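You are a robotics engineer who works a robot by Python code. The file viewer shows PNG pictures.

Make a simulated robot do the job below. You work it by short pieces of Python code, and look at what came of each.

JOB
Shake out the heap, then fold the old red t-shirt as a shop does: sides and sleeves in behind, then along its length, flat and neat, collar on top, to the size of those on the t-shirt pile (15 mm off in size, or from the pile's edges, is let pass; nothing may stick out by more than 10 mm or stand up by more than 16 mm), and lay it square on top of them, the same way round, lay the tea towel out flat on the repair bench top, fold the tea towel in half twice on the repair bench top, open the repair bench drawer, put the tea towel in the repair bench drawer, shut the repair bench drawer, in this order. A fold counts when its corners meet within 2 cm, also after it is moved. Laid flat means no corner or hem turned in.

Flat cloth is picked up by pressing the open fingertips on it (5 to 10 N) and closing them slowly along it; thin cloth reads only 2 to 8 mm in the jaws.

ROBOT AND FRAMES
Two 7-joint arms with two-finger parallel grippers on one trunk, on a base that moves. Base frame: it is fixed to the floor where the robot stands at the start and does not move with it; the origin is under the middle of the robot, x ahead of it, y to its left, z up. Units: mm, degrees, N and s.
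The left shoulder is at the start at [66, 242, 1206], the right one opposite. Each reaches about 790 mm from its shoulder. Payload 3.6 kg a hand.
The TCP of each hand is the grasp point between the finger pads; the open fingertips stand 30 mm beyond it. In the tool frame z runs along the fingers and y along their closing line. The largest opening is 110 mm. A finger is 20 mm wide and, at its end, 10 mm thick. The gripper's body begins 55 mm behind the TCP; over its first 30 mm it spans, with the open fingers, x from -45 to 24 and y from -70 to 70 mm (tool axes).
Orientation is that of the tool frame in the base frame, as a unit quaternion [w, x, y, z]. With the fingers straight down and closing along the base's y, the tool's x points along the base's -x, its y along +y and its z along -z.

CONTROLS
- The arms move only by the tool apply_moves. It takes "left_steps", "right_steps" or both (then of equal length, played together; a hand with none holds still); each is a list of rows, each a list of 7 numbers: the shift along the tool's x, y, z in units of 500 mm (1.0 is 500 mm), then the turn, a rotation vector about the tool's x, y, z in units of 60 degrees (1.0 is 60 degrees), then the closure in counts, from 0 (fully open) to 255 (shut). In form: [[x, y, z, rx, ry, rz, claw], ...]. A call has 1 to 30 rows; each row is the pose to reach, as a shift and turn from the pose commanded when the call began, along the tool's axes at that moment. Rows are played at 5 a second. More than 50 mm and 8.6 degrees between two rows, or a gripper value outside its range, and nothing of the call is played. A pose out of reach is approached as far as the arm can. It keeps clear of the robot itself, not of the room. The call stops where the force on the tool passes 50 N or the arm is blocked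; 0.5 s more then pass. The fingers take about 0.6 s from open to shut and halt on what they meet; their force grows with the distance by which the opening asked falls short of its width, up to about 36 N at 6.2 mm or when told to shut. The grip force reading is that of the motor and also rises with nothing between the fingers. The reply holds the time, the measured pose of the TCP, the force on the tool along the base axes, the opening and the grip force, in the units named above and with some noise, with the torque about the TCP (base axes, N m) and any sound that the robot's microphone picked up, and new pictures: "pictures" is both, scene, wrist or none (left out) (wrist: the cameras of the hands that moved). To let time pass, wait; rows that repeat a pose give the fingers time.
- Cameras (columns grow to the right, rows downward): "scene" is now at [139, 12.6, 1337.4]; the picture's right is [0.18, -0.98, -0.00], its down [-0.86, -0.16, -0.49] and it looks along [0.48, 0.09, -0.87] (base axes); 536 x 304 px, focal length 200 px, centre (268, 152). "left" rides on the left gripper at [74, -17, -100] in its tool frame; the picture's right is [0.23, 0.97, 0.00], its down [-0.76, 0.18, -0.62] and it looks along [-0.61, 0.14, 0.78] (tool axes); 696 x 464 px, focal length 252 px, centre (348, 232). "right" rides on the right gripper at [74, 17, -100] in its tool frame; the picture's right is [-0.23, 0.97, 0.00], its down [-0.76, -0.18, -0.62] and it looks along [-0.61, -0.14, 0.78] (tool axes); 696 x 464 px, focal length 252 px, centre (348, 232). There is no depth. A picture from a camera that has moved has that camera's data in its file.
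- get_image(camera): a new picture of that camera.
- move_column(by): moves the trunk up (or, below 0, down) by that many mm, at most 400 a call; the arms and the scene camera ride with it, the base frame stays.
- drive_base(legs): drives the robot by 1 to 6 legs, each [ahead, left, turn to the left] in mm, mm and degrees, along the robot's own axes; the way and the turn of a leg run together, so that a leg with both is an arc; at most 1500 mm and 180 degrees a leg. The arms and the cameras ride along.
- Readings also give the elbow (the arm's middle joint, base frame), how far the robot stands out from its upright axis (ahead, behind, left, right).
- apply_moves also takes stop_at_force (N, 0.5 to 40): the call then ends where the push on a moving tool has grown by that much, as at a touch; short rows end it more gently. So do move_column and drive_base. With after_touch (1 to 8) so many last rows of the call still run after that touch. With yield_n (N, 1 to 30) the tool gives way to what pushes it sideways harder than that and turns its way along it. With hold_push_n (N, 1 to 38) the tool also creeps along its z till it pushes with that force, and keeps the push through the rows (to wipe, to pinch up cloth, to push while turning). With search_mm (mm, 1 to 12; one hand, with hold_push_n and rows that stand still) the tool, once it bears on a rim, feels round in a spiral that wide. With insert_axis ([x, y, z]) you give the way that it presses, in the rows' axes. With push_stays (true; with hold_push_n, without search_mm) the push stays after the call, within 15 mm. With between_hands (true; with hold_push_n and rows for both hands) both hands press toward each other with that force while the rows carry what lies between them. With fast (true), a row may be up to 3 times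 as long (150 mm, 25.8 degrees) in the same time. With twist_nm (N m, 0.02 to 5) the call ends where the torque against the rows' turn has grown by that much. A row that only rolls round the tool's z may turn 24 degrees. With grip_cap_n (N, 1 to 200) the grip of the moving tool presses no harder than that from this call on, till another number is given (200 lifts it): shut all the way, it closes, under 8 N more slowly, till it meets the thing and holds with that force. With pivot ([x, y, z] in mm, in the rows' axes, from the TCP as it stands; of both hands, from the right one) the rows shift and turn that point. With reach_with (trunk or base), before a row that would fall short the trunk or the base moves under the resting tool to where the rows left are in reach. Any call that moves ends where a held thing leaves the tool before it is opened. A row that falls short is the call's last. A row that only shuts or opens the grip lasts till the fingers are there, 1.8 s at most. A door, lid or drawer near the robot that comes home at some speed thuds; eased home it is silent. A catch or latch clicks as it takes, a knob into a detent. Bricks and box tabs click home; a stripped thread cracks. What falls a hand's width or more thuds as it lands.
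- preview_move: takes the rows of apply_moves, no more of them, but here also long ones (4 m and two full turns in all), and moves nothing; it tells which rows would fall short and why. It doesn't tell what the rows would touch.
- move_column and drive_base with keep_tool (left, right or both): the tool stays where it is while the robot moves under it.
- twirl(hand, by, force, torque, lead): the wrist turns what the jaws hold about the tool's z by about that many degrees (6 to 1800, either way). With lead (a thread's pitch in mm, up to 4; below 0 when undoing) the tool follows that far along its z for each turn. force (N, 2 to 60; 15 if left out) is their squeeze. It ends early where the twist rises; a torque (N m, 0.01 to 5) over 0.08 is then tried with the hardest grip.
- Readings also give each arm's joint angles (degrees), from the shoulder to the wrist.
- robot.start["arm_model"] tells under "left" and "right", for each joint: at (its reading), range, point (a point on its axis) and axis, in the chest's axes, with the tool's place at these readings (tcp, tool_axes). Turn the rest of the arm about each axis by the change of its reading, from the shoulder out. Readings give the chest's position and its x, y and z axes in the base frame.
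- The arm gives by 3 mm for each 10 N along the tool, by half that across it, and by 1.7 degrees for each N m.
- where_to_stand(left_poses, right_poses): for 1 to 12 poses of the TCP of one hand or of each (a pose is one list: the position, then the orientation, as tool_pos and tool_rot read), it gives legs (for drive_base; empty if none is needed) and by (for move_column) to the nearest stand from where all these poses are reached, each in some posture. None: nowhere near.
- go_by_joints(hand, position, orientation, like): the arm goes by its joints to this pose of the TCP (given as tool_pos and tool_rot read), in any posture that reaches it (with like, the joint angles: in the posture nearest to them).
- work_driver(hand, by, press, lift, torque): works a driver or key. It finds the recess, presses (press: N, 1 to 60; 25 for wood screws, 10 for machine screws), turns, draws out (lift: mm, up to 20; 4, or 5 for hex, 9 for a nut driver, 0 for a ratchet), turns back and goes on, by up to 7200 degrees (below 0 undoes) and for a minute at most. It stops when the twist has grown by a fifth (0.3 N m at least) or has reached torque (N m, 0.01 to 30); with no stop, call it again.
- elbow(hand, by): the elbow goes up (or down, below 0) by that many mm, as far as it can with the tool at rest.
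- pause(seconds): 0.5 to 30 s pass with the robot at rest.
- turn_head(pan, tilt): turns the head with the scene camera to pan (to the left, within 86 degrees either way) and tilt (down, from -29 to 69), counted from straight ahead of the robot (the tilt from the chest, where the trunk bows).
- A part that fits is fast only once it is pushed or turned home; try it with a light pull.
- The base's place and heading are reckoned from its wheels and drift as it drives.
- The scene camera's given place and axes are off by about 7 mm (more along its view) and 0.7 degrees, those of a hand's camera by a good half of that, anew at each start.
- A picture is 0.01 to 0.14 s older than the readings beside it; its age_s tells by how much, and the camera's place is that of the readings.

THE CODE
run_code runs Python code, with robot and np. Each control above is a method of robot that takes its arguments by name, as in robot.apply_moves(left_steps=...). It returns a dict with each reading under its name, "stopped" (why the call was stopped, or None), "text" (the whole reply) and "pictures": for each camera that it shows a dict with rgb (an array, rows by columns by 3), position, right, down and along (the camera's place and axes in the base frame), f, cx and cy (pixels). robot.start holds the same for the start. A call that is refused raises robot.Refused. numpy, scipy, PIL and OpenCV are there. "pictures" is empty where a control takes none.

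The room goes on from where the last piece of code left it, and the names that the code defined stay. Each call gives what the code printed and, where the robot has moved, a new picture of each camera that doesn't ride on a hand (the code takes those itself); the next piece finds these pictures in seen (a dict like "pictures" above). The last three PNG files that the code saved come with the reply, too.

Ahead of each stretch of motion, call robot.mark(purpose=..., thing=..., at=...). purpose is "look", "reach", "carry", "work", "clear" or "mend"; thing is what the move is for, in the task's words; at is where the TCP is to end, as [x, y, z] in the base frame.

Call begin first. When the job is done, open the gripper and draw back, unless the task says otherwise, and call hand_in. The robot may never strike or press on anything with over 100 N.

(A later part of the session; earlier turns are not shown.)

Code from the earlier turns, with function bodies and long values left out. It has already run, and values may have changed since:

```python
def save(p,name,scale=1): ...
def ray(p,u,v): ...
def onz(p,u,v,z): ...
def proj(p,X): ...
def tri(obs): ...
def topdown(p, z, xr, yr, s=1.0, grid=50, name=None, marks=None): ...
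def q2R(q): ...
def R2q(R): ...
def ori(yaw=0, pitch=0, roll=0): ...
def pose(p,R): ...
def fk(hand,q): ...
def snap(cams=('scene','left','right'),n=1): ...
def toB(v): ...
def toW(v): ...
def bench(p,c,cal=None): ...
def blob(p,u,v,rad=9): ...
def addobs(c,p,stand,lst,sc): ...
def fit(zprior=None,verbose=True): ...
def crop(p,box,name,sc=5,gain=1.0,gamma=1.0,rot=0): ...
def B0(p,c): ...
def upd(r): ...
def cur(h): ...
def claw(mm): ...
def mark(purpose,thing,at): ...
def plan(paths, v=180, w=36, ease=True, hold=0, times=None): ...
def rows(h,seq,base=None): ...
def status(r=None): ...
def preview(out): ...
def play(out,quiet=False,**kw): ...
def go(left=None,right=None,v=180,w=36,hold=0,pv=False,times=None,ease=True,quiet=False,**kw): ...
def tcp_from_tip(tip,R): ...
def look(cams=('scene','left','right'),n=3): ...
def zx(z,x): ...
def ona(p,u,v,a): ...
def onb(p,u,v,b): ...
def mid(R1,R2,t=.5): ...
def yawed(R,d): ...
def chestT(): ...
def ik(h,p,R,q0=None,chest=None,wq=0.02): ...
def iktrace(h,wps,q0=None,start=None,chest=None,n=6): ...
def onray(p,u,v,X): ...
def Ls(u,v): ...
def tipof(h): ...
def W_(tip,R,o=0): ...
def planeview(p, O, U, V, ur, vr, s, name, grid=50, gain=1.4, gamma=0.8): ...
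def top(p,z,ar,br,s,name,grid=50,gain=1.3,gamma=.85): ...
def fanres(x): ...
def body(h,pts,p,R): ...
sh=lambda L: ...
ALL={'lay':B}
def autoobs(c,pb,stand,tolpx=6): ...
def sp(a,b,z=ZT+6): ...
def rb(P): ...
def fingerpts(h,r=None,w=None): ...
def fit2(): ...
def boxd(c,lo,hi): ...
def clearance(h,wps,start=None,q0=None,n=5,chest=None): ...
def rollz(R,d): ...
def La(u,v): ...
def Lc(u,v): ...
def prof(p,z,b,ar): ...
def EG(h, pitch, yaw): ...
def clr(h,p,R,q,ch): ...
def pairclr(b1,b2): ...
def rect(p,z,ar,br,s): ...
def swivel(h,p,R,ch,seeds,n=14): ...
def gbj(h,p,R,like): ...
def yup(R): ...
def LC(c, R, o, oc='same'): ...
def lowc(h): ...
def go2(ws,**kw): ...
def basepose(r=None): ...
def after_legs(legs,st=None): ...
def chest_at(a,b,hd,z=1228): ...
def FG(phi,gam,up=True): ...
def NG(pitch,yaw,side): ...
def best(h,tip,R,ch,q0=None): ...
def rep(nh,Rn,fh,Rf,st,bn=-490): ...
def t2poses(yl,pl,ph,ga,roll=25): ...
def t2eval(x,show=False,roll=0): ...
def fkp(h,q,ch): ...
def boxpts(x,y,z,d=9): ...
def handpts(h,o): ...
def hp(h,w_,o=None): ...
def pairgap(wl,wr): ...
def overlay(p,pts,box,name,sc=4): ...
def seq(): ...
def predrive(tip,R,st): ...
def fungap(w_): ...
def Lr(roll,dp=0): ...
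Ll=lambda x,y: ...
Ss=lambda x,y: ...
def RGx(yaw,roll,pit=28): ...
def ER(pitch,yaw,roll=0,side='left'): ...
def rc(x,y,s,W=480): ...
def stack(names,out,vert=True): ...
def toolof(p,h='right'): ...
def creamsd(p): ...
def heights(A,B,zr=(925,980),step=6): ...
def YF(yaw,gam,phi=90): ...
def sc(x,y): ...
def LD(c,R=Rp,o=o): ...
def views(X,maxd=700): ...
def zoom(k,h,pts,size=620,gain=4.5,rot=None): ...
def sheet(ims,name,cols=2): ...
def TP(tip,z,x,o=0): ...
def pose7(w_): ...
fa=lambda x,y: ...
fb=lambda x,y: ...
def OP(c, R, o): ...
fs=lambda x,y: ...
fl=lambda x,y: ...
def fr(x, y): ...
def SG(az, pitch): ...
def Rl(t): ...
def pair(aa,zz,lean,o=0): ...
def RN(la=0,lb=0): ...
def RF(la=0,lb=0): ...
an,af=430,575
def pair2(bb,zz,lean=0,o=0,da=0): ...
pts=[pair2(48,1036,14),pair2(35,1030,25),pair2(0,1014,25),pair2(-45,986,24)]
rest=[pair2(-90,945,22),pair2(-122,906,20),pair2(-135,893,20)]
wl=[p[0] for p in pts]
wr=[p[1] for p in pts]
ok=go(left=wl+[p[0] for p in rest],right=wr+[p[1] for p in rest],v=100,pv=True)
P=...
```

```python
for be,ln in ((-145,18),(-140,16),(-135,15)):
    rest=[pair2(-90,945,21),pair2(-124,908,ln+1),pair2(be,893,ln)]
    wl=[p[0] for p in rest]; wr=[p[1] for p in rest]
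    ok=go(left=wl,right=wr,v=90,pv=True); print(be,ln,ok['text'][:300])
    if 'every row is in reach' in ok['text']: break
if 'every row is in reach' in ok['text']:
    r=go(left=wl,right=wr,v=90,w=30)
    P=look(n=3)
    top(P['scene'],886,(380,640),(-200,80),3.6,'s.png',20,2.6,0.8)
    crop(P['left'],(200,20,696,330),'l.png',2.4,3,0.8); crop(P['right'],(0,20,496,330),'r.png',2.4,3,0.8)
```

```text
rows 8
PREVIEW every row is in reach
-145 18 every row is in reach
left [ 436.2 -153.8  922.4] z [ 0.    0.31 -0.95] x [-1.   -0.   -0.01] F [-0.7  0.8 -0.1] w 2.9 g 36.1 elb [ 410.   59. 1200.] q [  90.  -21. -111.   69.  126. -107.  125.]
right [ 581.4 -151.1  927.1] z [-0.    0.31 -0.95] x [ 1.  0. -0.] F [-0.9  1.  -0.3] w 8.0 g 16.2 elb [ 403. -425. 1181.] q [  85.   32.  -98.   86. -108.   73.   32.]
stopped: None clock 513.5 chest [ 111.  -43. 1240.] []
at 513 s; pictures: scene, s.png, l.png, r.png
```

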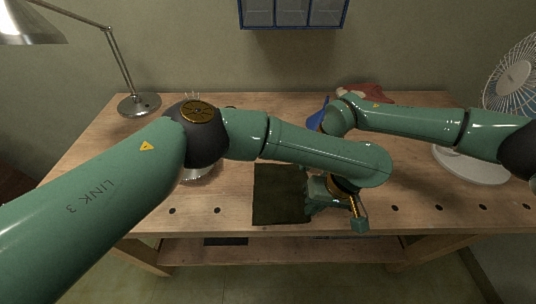

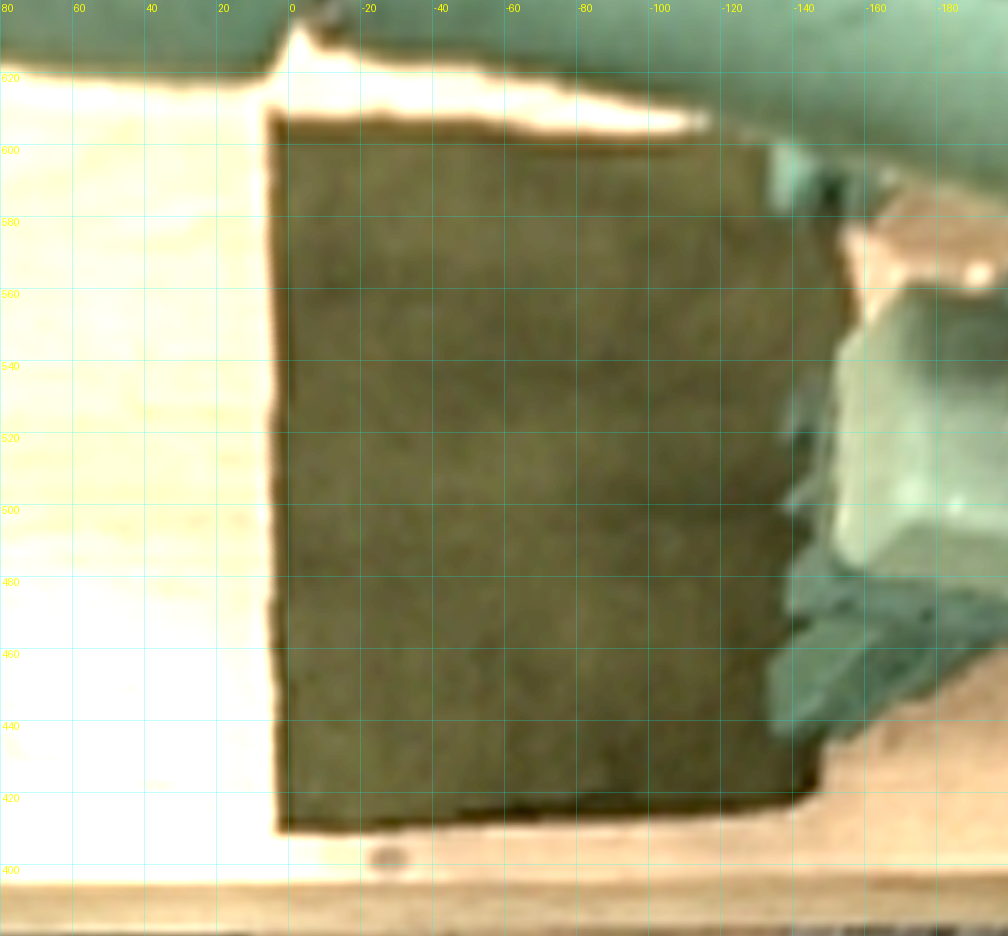

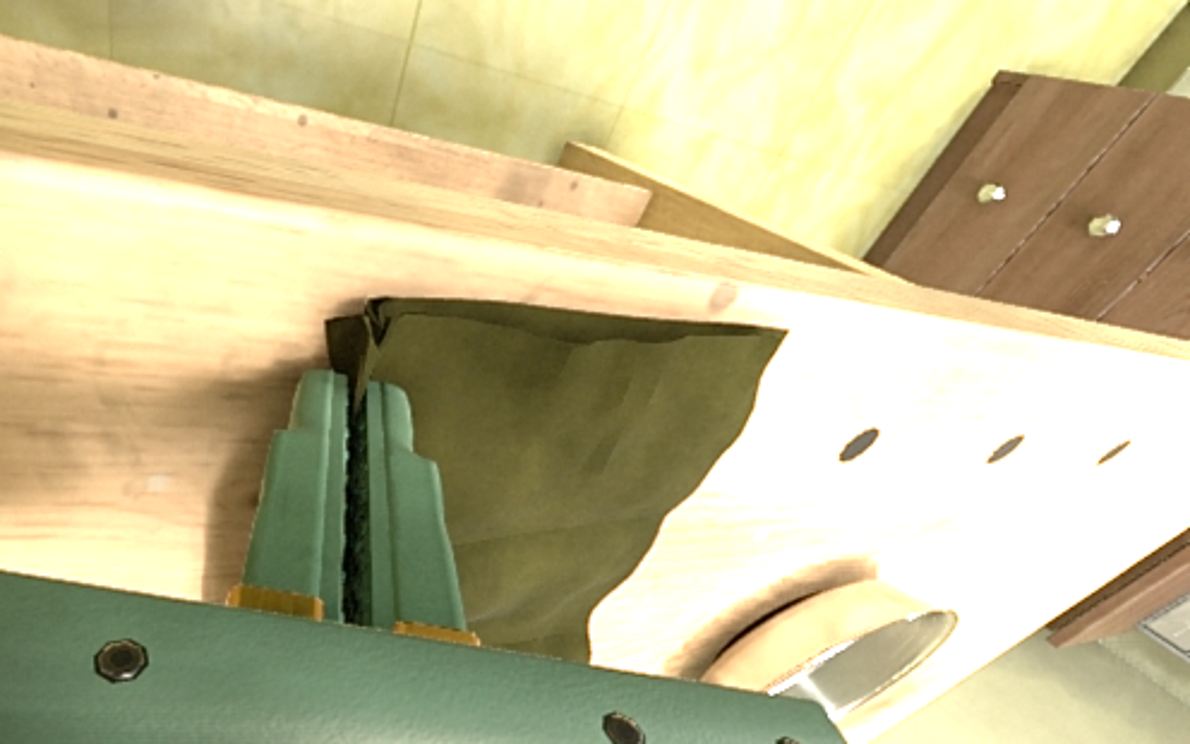

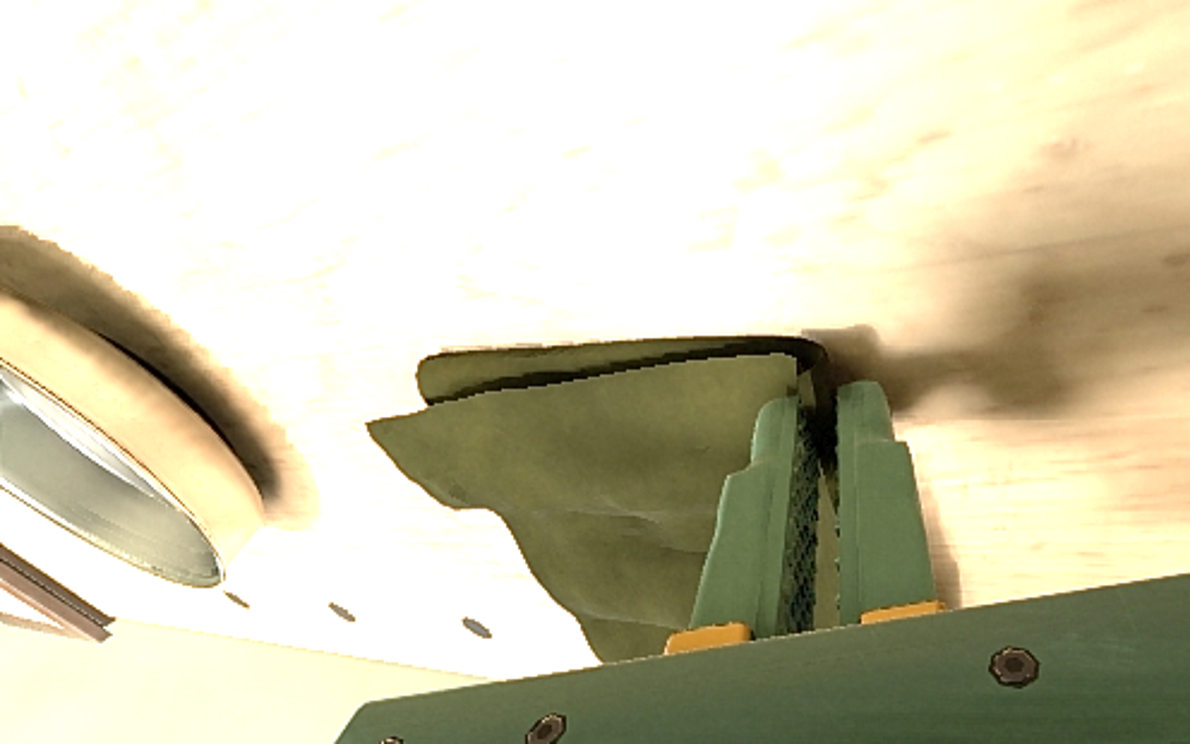

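```python
P=look(n=6)
for z in (890,895,900,905): print(z,onz(P['right'],152.5,196.7,z).round(),onz(P['right'],173.8,173.3,z).round())
print(proj(P['scene'],[608,4,896]))
crop(P['left'],(440,130,550,200),'l.png',10,4,0.8)
crop(P['right'],(130,140,260,240),'r.png',8,4,0.8)
crop(P['scene'],(240,150,330,235),'s.png',11,4,0.8)
```

```text
890 [583.  48. 890.] [603.  -0. 890.]
895 [586.  38. 895.] [605.  -8. 895.]
900 [589.  28. 900.] [607. -16. 900.]
905 [592.  18. 905.] [609. -24. 905.]
[254.95138485 161.12737028]
at 513 s; pictures: l.png, r.png, s.png
```

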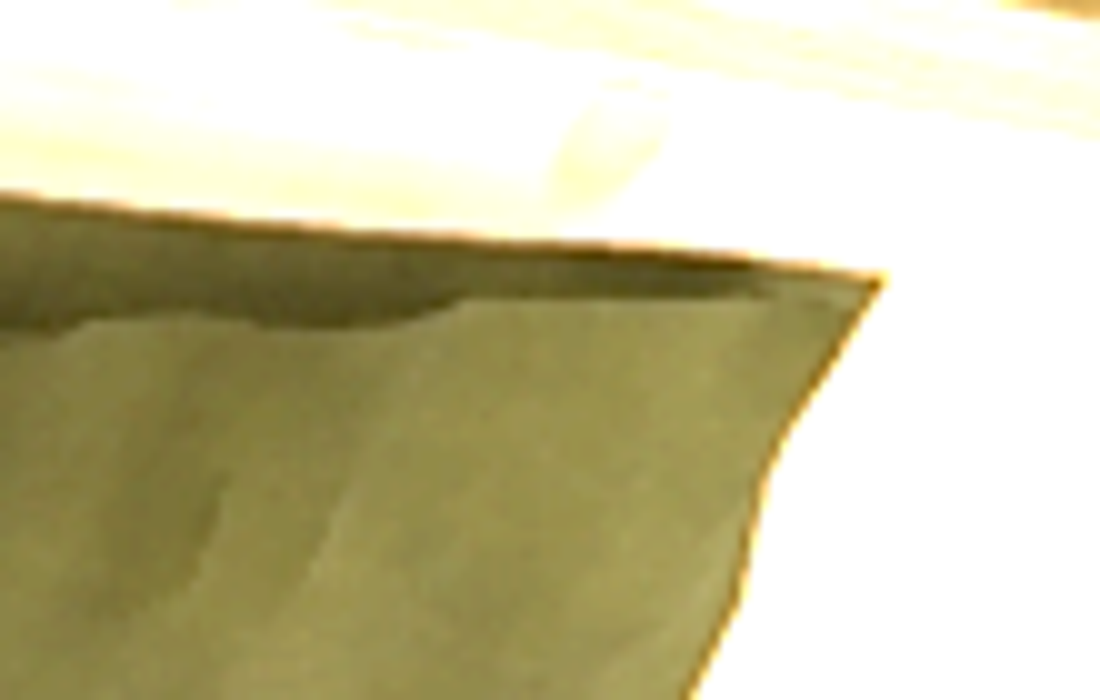

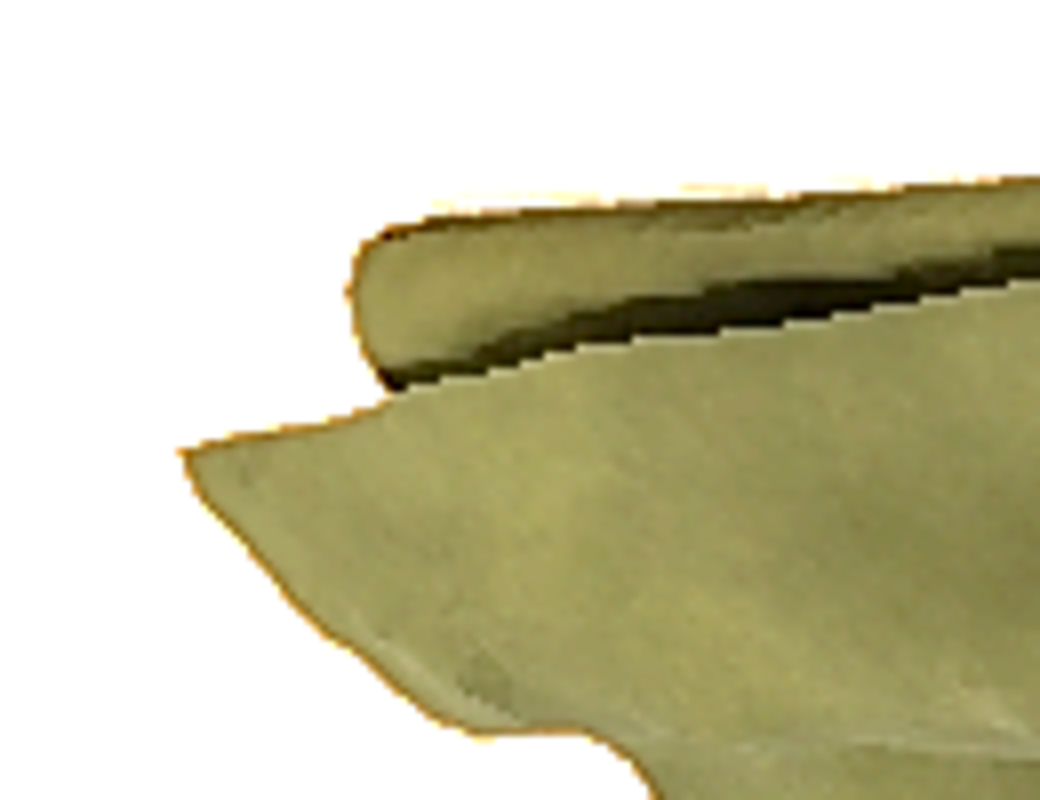

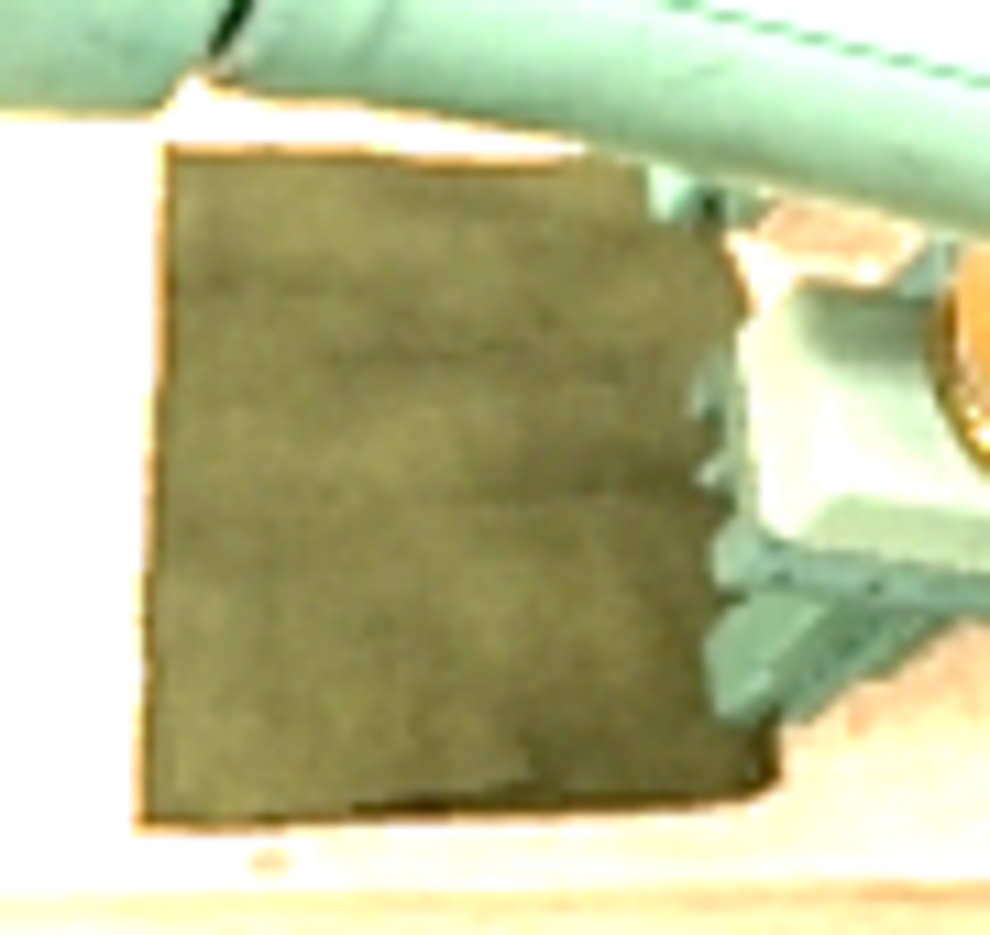

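```python
for d in (1,0.5,0):
    pts=[pair2(-145-3*d,893.5,18,12),pair2(-145-5*d,895,18,22),pair2(-145-11*d,920,15,22),pair2(-140,950,8,20)]
    wl=[p[0] for p in pts]; wr=[p[1] for p in pts]
    ok=go(left=wl,right=wr,times=[0.4,0.4,0.5,0.5],pv=True); print(d,ok['text'][:300])
    if 'every row is in reach' in ok['text']: break
if 'every row is in reach' in ok['text']:
    mark('clear','tea towel',[508,-142,980])
    r=go(left=wl,right=wr,times=[0.4,0.4,0.5,0.5])
    P=look(n=4); ALL['fold2']=P
    top(P['scene'],886,(380,640),(-200,80),3.6,'s.png',20,2.6,0.8)
    crop(P['left'],(250,60,600,300),'l.png',3.2,3.5,0.8); crop(P['right'],(100,60,450,300),'r.png',3.2,3.5,0.8)
```

```text
rows 9
PREVIEW every row is in reach
1 every row is in reach
left [ 436.4 -144.9  979.7] z [ 0.    0.14 -0.99] x [-1.  0. -0.] F [-0.7  0.4 -0.2] w 22.1 g 0.1 elb [ 433.  111. 1235.] q [  97.  -10. -104.   85.  124. -102.  127.]
right [ 580.5 -141.6  984. ] z [ 0.    0.14 -0.99] x [ 1. -0.  0.] F [-0.1  0.5 -0.1] w 22.1 g 0.1 elb [ 419. -401. 1230.] q [  95.   27. -101.   89. -111.   85.   36.]
stopped: None clock 515.8 chest [ 111.  -43. 1240.] []
at 516 s; pictures: scene, s.png, l.png, r.png
```

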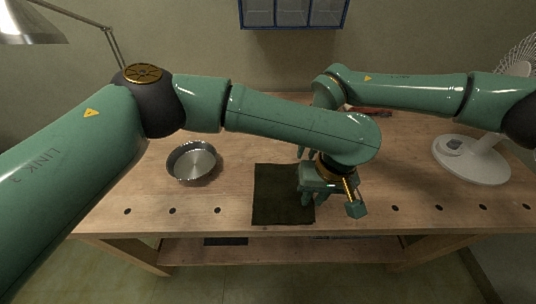

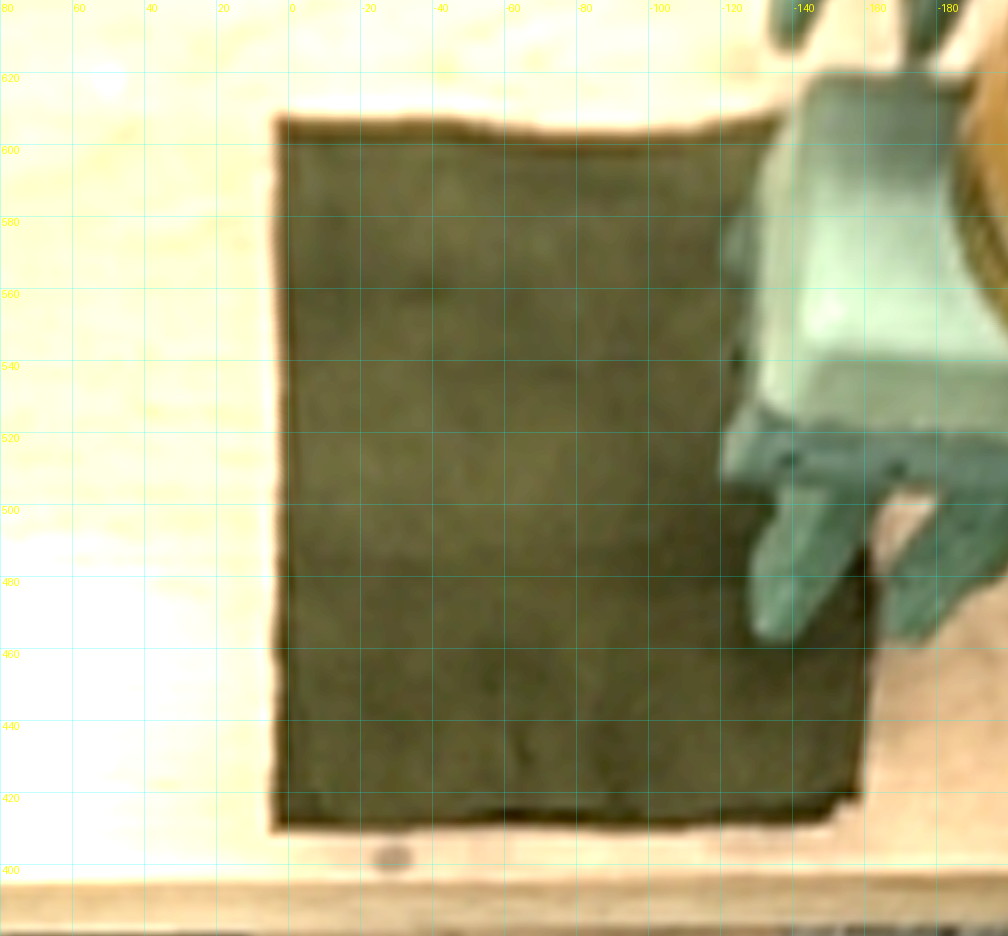

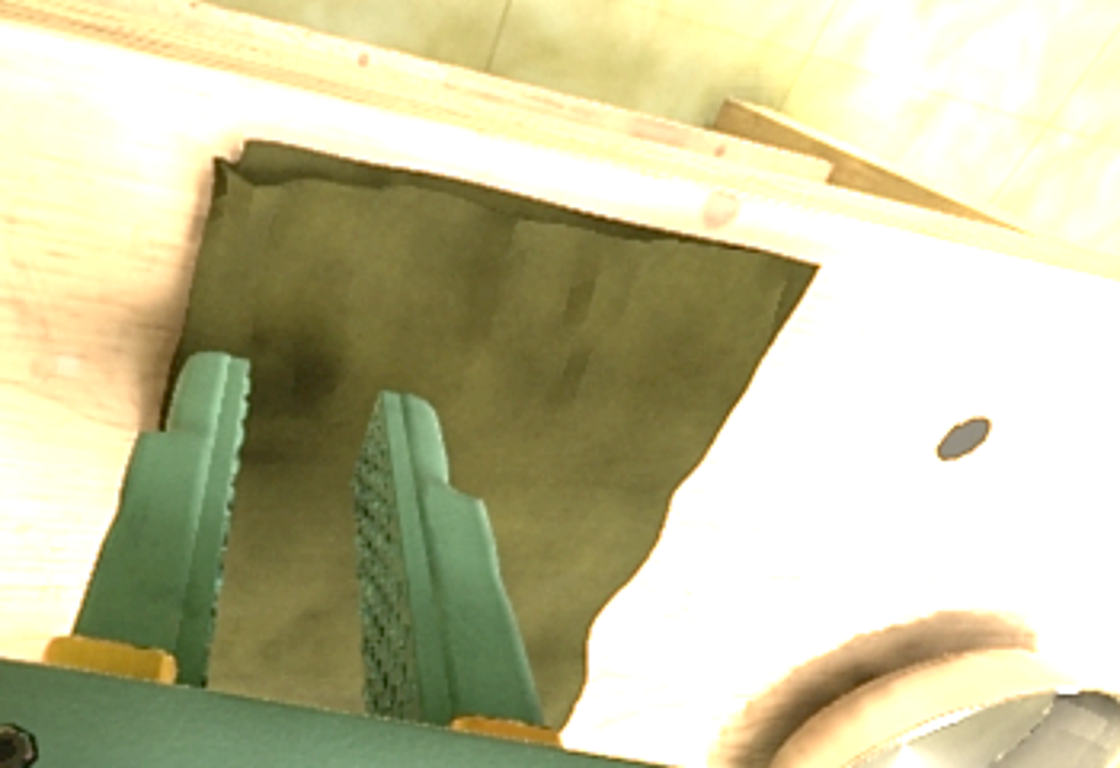

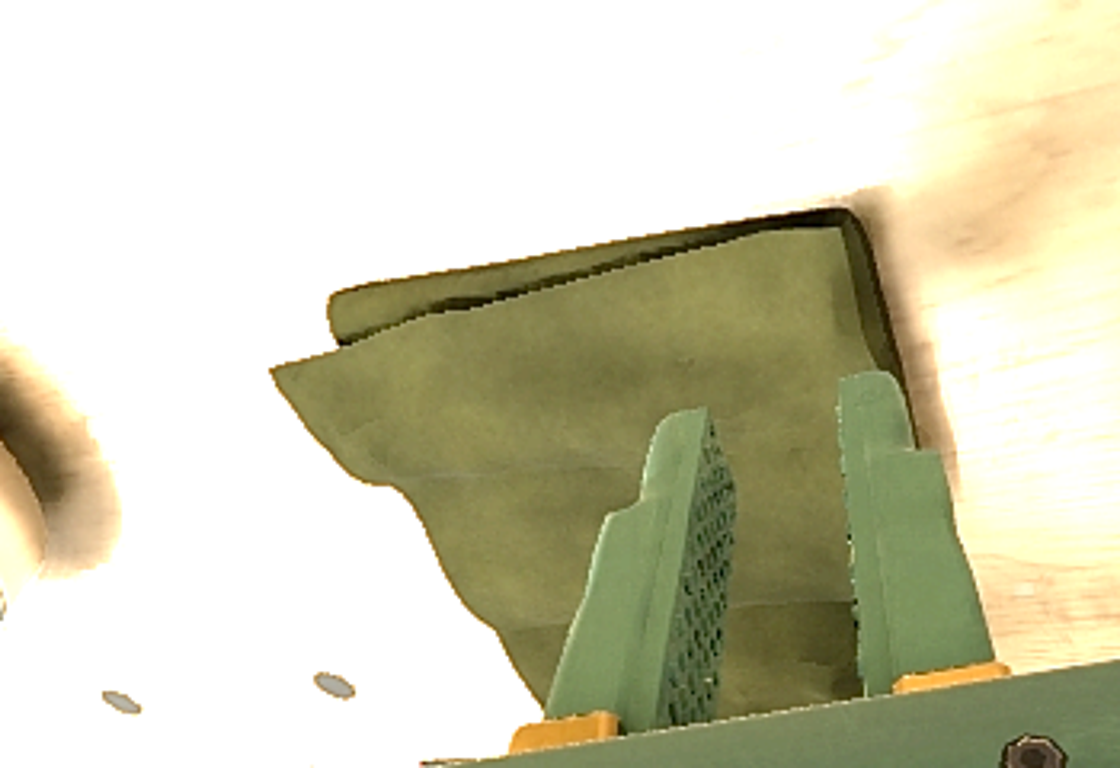

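```python
print(list(ALL.keys()))
ims=[]
for k in ('n0','n1','n2'):
    for c,p in ALL[k].items():
        print(k,c,np.round(p['position']),np.round(p['along'],2),np.round(proj(p,[440,-110,755])))
```

```text
['lay', 'lay2', 'f1', 'f1b', 'n0', 'n1', 'n2', 'n3', 'n4', 'n5', 'n6', 'n7', 'n8', 'g0', 'g1', 'g2', 'g3', 'g4', 'g5', 'h0', 'h1', 'h2', 'h3', 'h4', 'h5', 'h6', 'h7', 'h8', 'm0', 'm1', 'm2', 'm3', 'm4', 'm5', 't0', 't1', 't2', 't3', 't4', 't5', 't6', 't7', 't8', 'p0', 'p1', 'p2', 'p3', 'p4', 'p5', 'p6', 'p7', 'p8', 'p9', 'q0', 'x0', 'x1', 'x2', 'x3', 'x4', 'x5', 'x6', 'x7', 'x8', 'x9', 'y0', 'y1', 'y2', 'y3', 'y4', 'y5', 'y6', 'y7', 'y8', 'y9', 'z0', 'u0', 'u1', 'u2', 'u3', 'u4', 'u5', 'u6', 'u7', 'u8', 'u9', 'v0', 'v1', 'v2', 'v3', 'v4', 'v5', 'v6', 'v7', 'v8', 'v9', 'w0', 'flat', 'flat2', 'fold1', 'fold1a', 'fold2']
n0 scene [ 102. -165. 1379.] [ 0.65  0.01 -0.76] [253. 195.]
n0 left [274.  28. 955.] [ 0.4  -0.77 -0.5 ] [364. 130.]
n1 scene [ 101. -165. 1379.] [ 0.65  0.01 -0.76] [253. 195.]
n1 left [249.  88. 784.] [ 0.57 -0.69  0.44] [408.  85.]
n1 right [ 294. -488.  952.] [ 0.39  0.88 -0.28] [381. 202.]
n2 scene [ 101. -165. 1379.] [ 0.65  0.01 -0.76] [253. 195.]
n2 left [291.  -8. 747.] [ 0.6  -0.65  0.47] [440. 134.]
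n2 right [ 340. -482.  939.] [ 0.39  0.88 -0.27] [401. 213.]
at 516 s; pictures: none, as the robot has not moved
```

```python
crop(ALL['n2']['left'],(0,0,696,464),'a.png',1.7,2.2,0.75)
planeview(ALL['n2']['left'],[452,0,0],[0,-1,0],[0,0,1],(-150,400),(660,880),2.2,'b.png',50,2.5,0.75)
crop(ALL['n1']['left'],(0,0,696,464),'c.png',1.7,2.2,0.75)
```

```text
at 516 s; pictures: a.png, b.png, c.png
```

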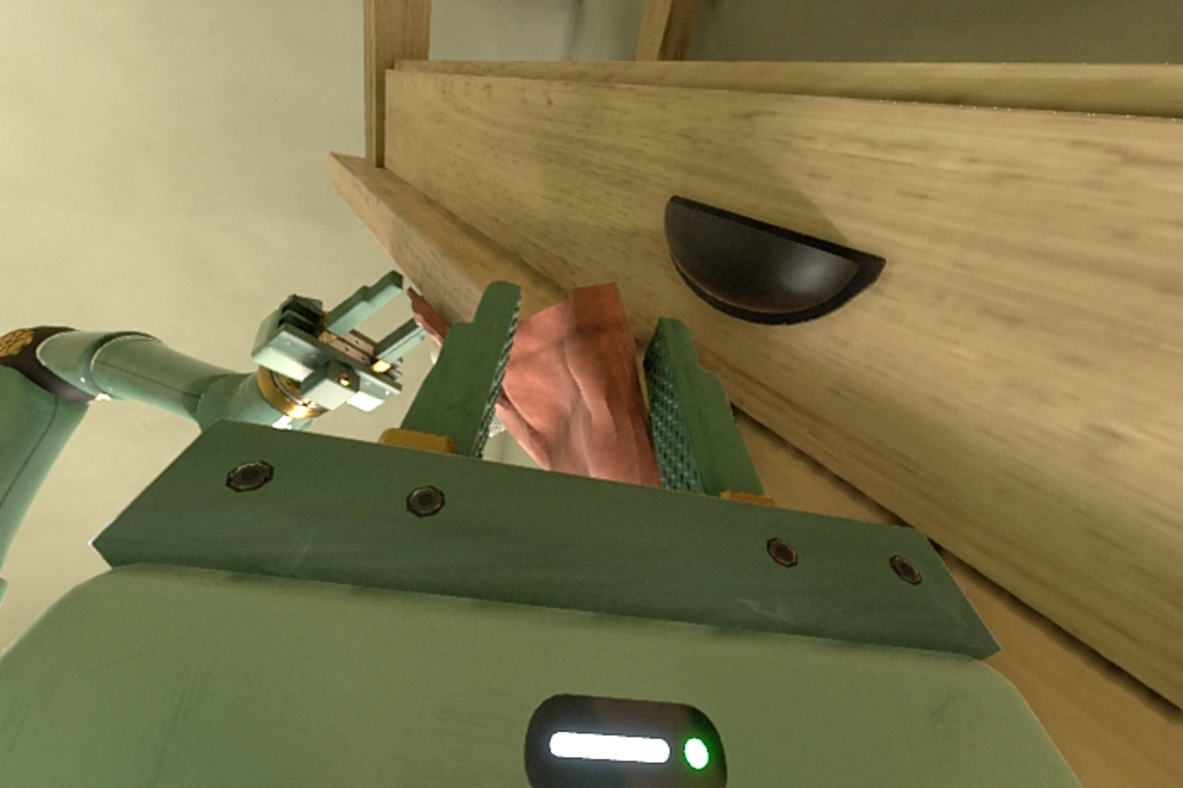

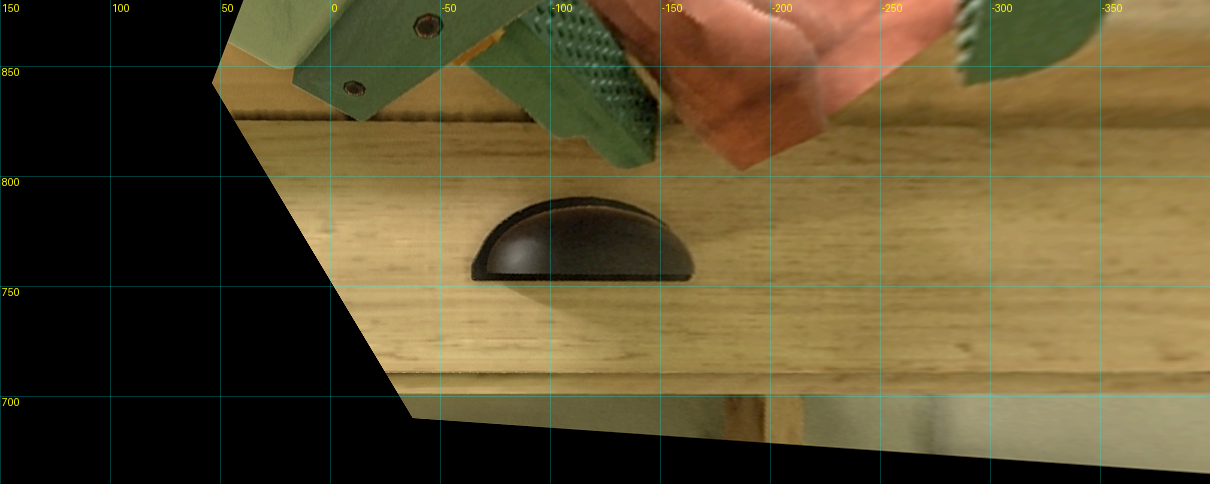

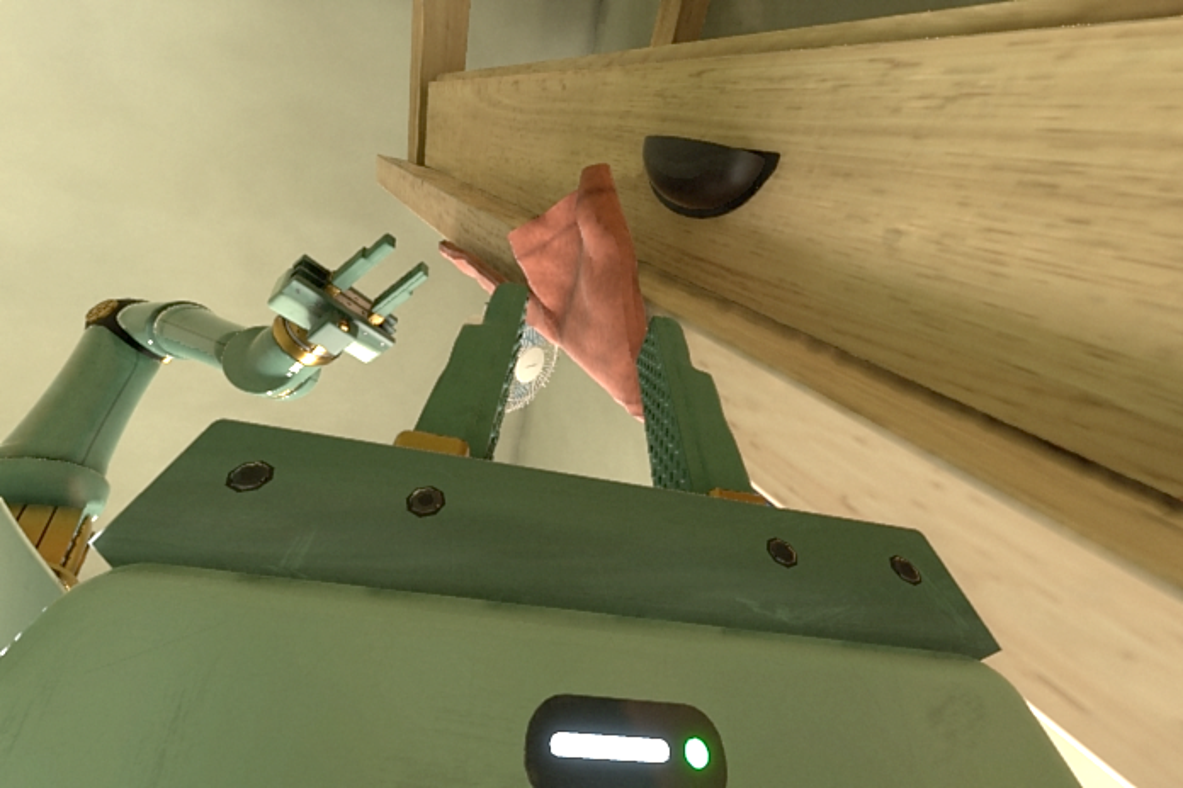

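```python
RLk=zx([0,-0.40,-1],[0,1,0])
wl=[W_((432,-70,950),mid(cur('left')[1],RLk,.5),10),W_((428,-5,918),RLk,0)]
wr=[W_((590,-85,948),RF(0,3),45),W_((588,-42,916),RF(0,0),56)]
print([pairgap(a_,b_) for a_,b_ in zip(wl,wr)]); clearance('left',wl); clearance('right',wr)
ok=go(left=wl,right=wr,v=150,w=41,pv=True); print(ok['text'][:300])
if 'every row is in reach' in ok['text']:
    mark('work','tea towel',[588,-42,920])
    r=go(left=wl,right=wr,v=150,w=41,quiet=True)
    r=go(right=[W_((588,-42,886),RF(0,0),56)],times=[1.2],ease=False,stop_at_force=4,quiet=True); print(r['stopped'],tipof('right'),r['right_force'])
    r=go(right=[W_((588,-48,930),RF(0,0),56)],v=90)
    P=look(n=5); ALL['fold2b']=P
    top(P['left'],884,(380,640),(-120,60),4.5,'s.png',10,3.5,0.8)
    crop(P['left'],(230,90,560,280),'l.png',3.6,3.5,0.8); crop(P['right'],(150,40,550,280),'r.png',3,3.5,0.8)
```

```text
[41.6, 45.0]
left [429. -66. 980.] q [ 88.  14. -96. 115. 101. -96.  87.] err 0.0 elb [ 439.  243. 1193.] fan/funnel/bench/other [385. 285. 140. 166.]
left [428.   6. 946.] q [ 73.  37. -89. 123.  93. -80.  18.] err 0.0 elb [ 380.  362. 1137.] fan/funnel/bench/other [505. 327. 101.  94.]
right [590. -87. 978.] q [  96.   14. -103.   78. -112.   89.   37.] err 0.0 elb [ 438. -335. 1231.] fan/funnel/bench/other [190. 136. 142. 175.]
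right [588. -42. 946.] q [  92.    4. -105.   68. -114.   89.   38.] err 0.0 elb [ 441. -279. 1212.] fan/funnel/bench/other [243. 166. 112. 116.]
rows 13
PREVIEW every row is in reach
every row is in reach
stopped in row 6 (right hand): the force on the tool changed by as much as was asked; the commanded pose now lies on the row's line, as far along as the tool got [588.00354083 -41.23879845 890.20011994] [0.0, 0.7, 0.8]
left [427.4   7.1 945.9] z [ 0.   -0.37 -0.93] x [-0.    0.93 -0.37] F [-0.7  0.5 -0.3] w 0.0 g 26.4 elb [ 378.  363. 1131.] q [ 72.  37. -87. 123.  93. -82.  19.]
right [587.8 -47.9 959.3] z [ 0. -0. -1.] x [1. 0. 0.] F [-0.   0.5 -0.2] w 55.9 g 0.1 elb [ 441. -288. 1221.] q [  94.    5. -105.   71. -113.   90.   38.]
stopped: None clock 521.9 chest [ 111.  -43. 1240.] []
at 522 s; pictures: scene, s.png, l.png, r.png
```

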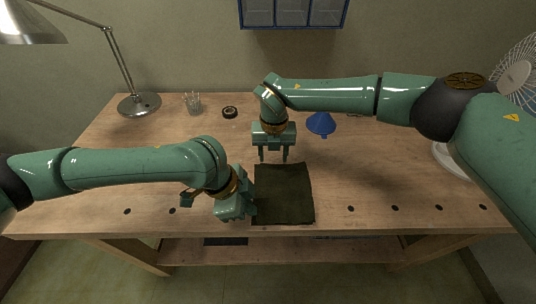

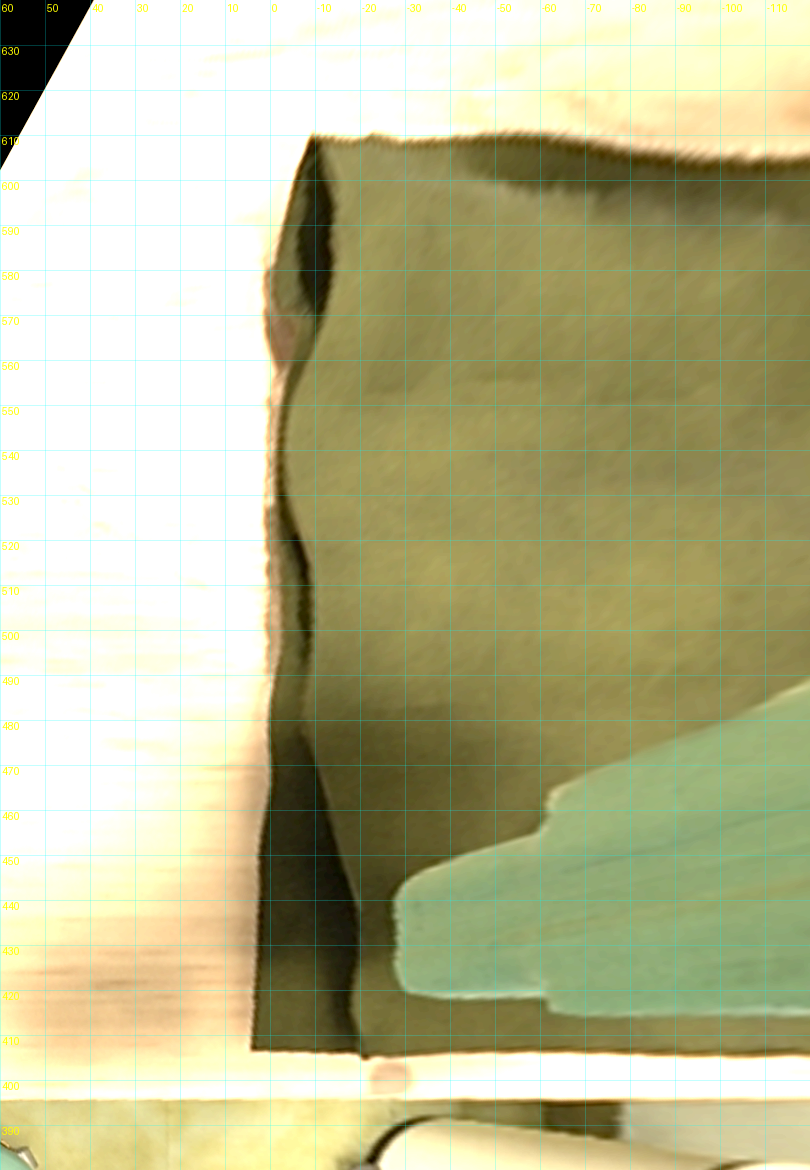

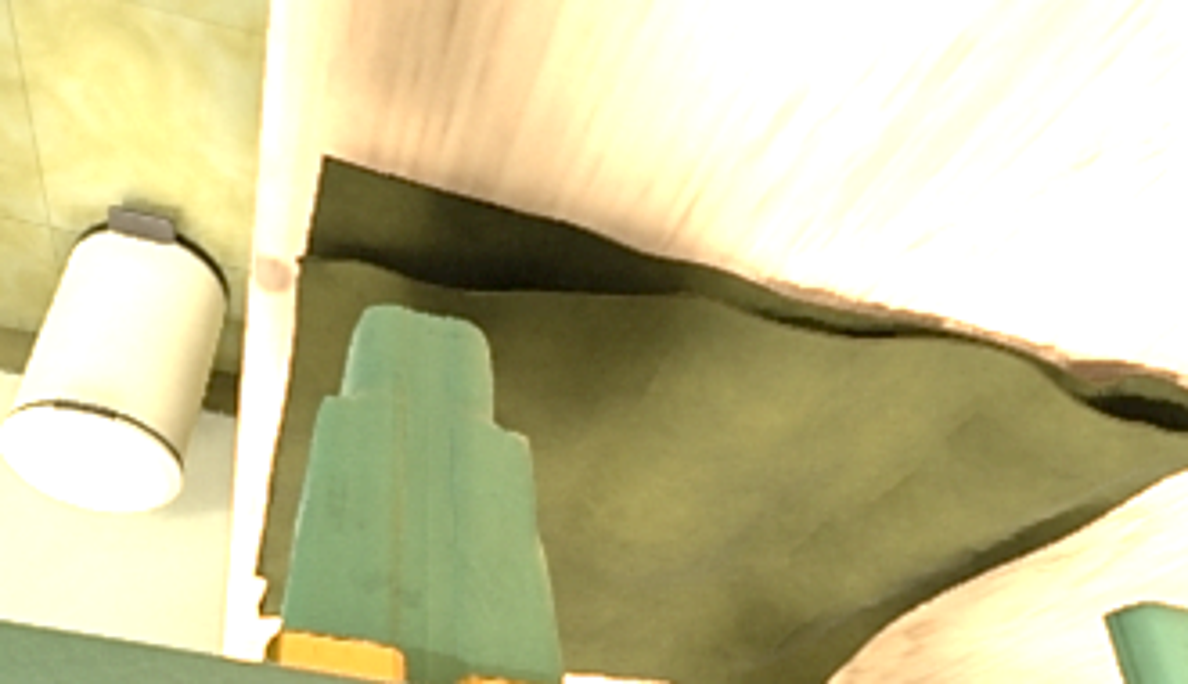

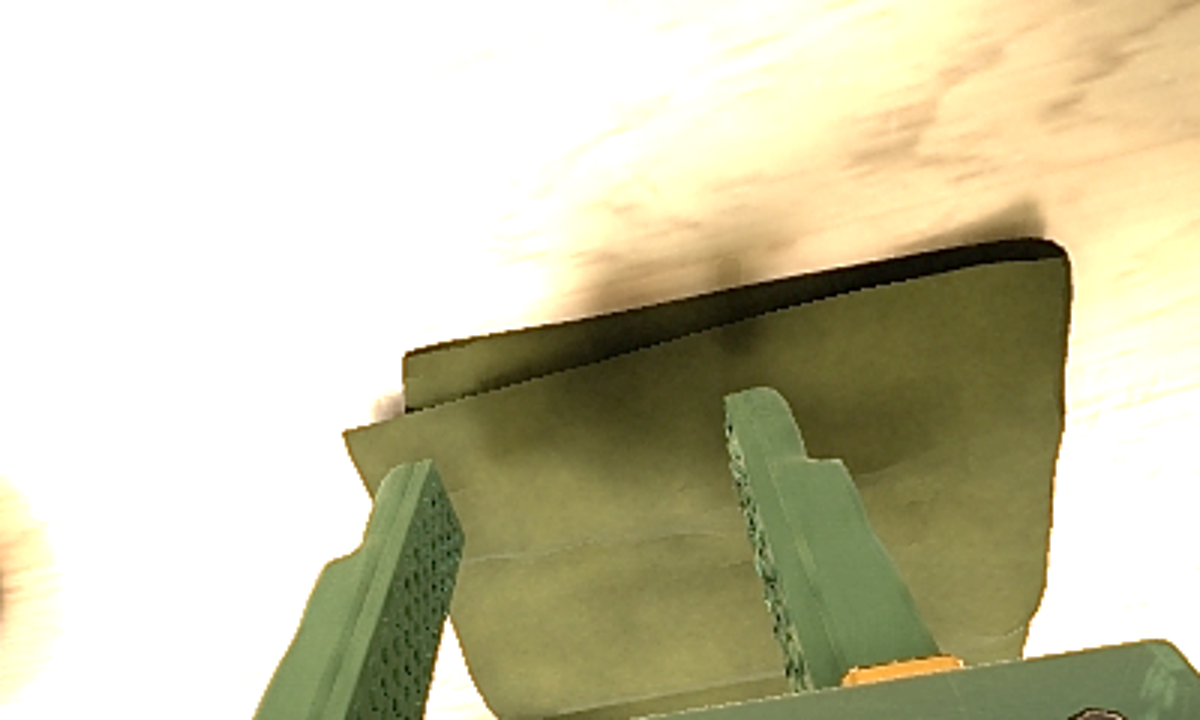

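```python
A=ALL['fold2']['left']; B=P['left']; S=P['scene']
crop(A,(470,125,530,170),'a.png',16,4,0.8)
crop(B,(300,120,380,185),'b.png',13,4.5,0.8)
for uv in ((150+405/3,40+355/3),(150+343/3,40+432/3)):
    print([onz(P['right'],*uv,z).round() for z in (888,893,898,903)])
print(B['position'].round(),A['position'].round())
crop(S,(240,150,330,235),'s.png',11,4,0.8)
```

```text
[array([605.,  -7., 888.]), array([606.,  -9., 893.]), array([608., -11., 898.]), array([610., -13., 903.])]
[array([589.,  15., 888.]), array([592.,  13., 893.]), array([594.,  11., 898.]), array([596.,   8., 903.])]
[ 411.  110. 1011.] [ 365. -175. 1075.]
at 522 s; pictures: a.png, b.png, s.png
```

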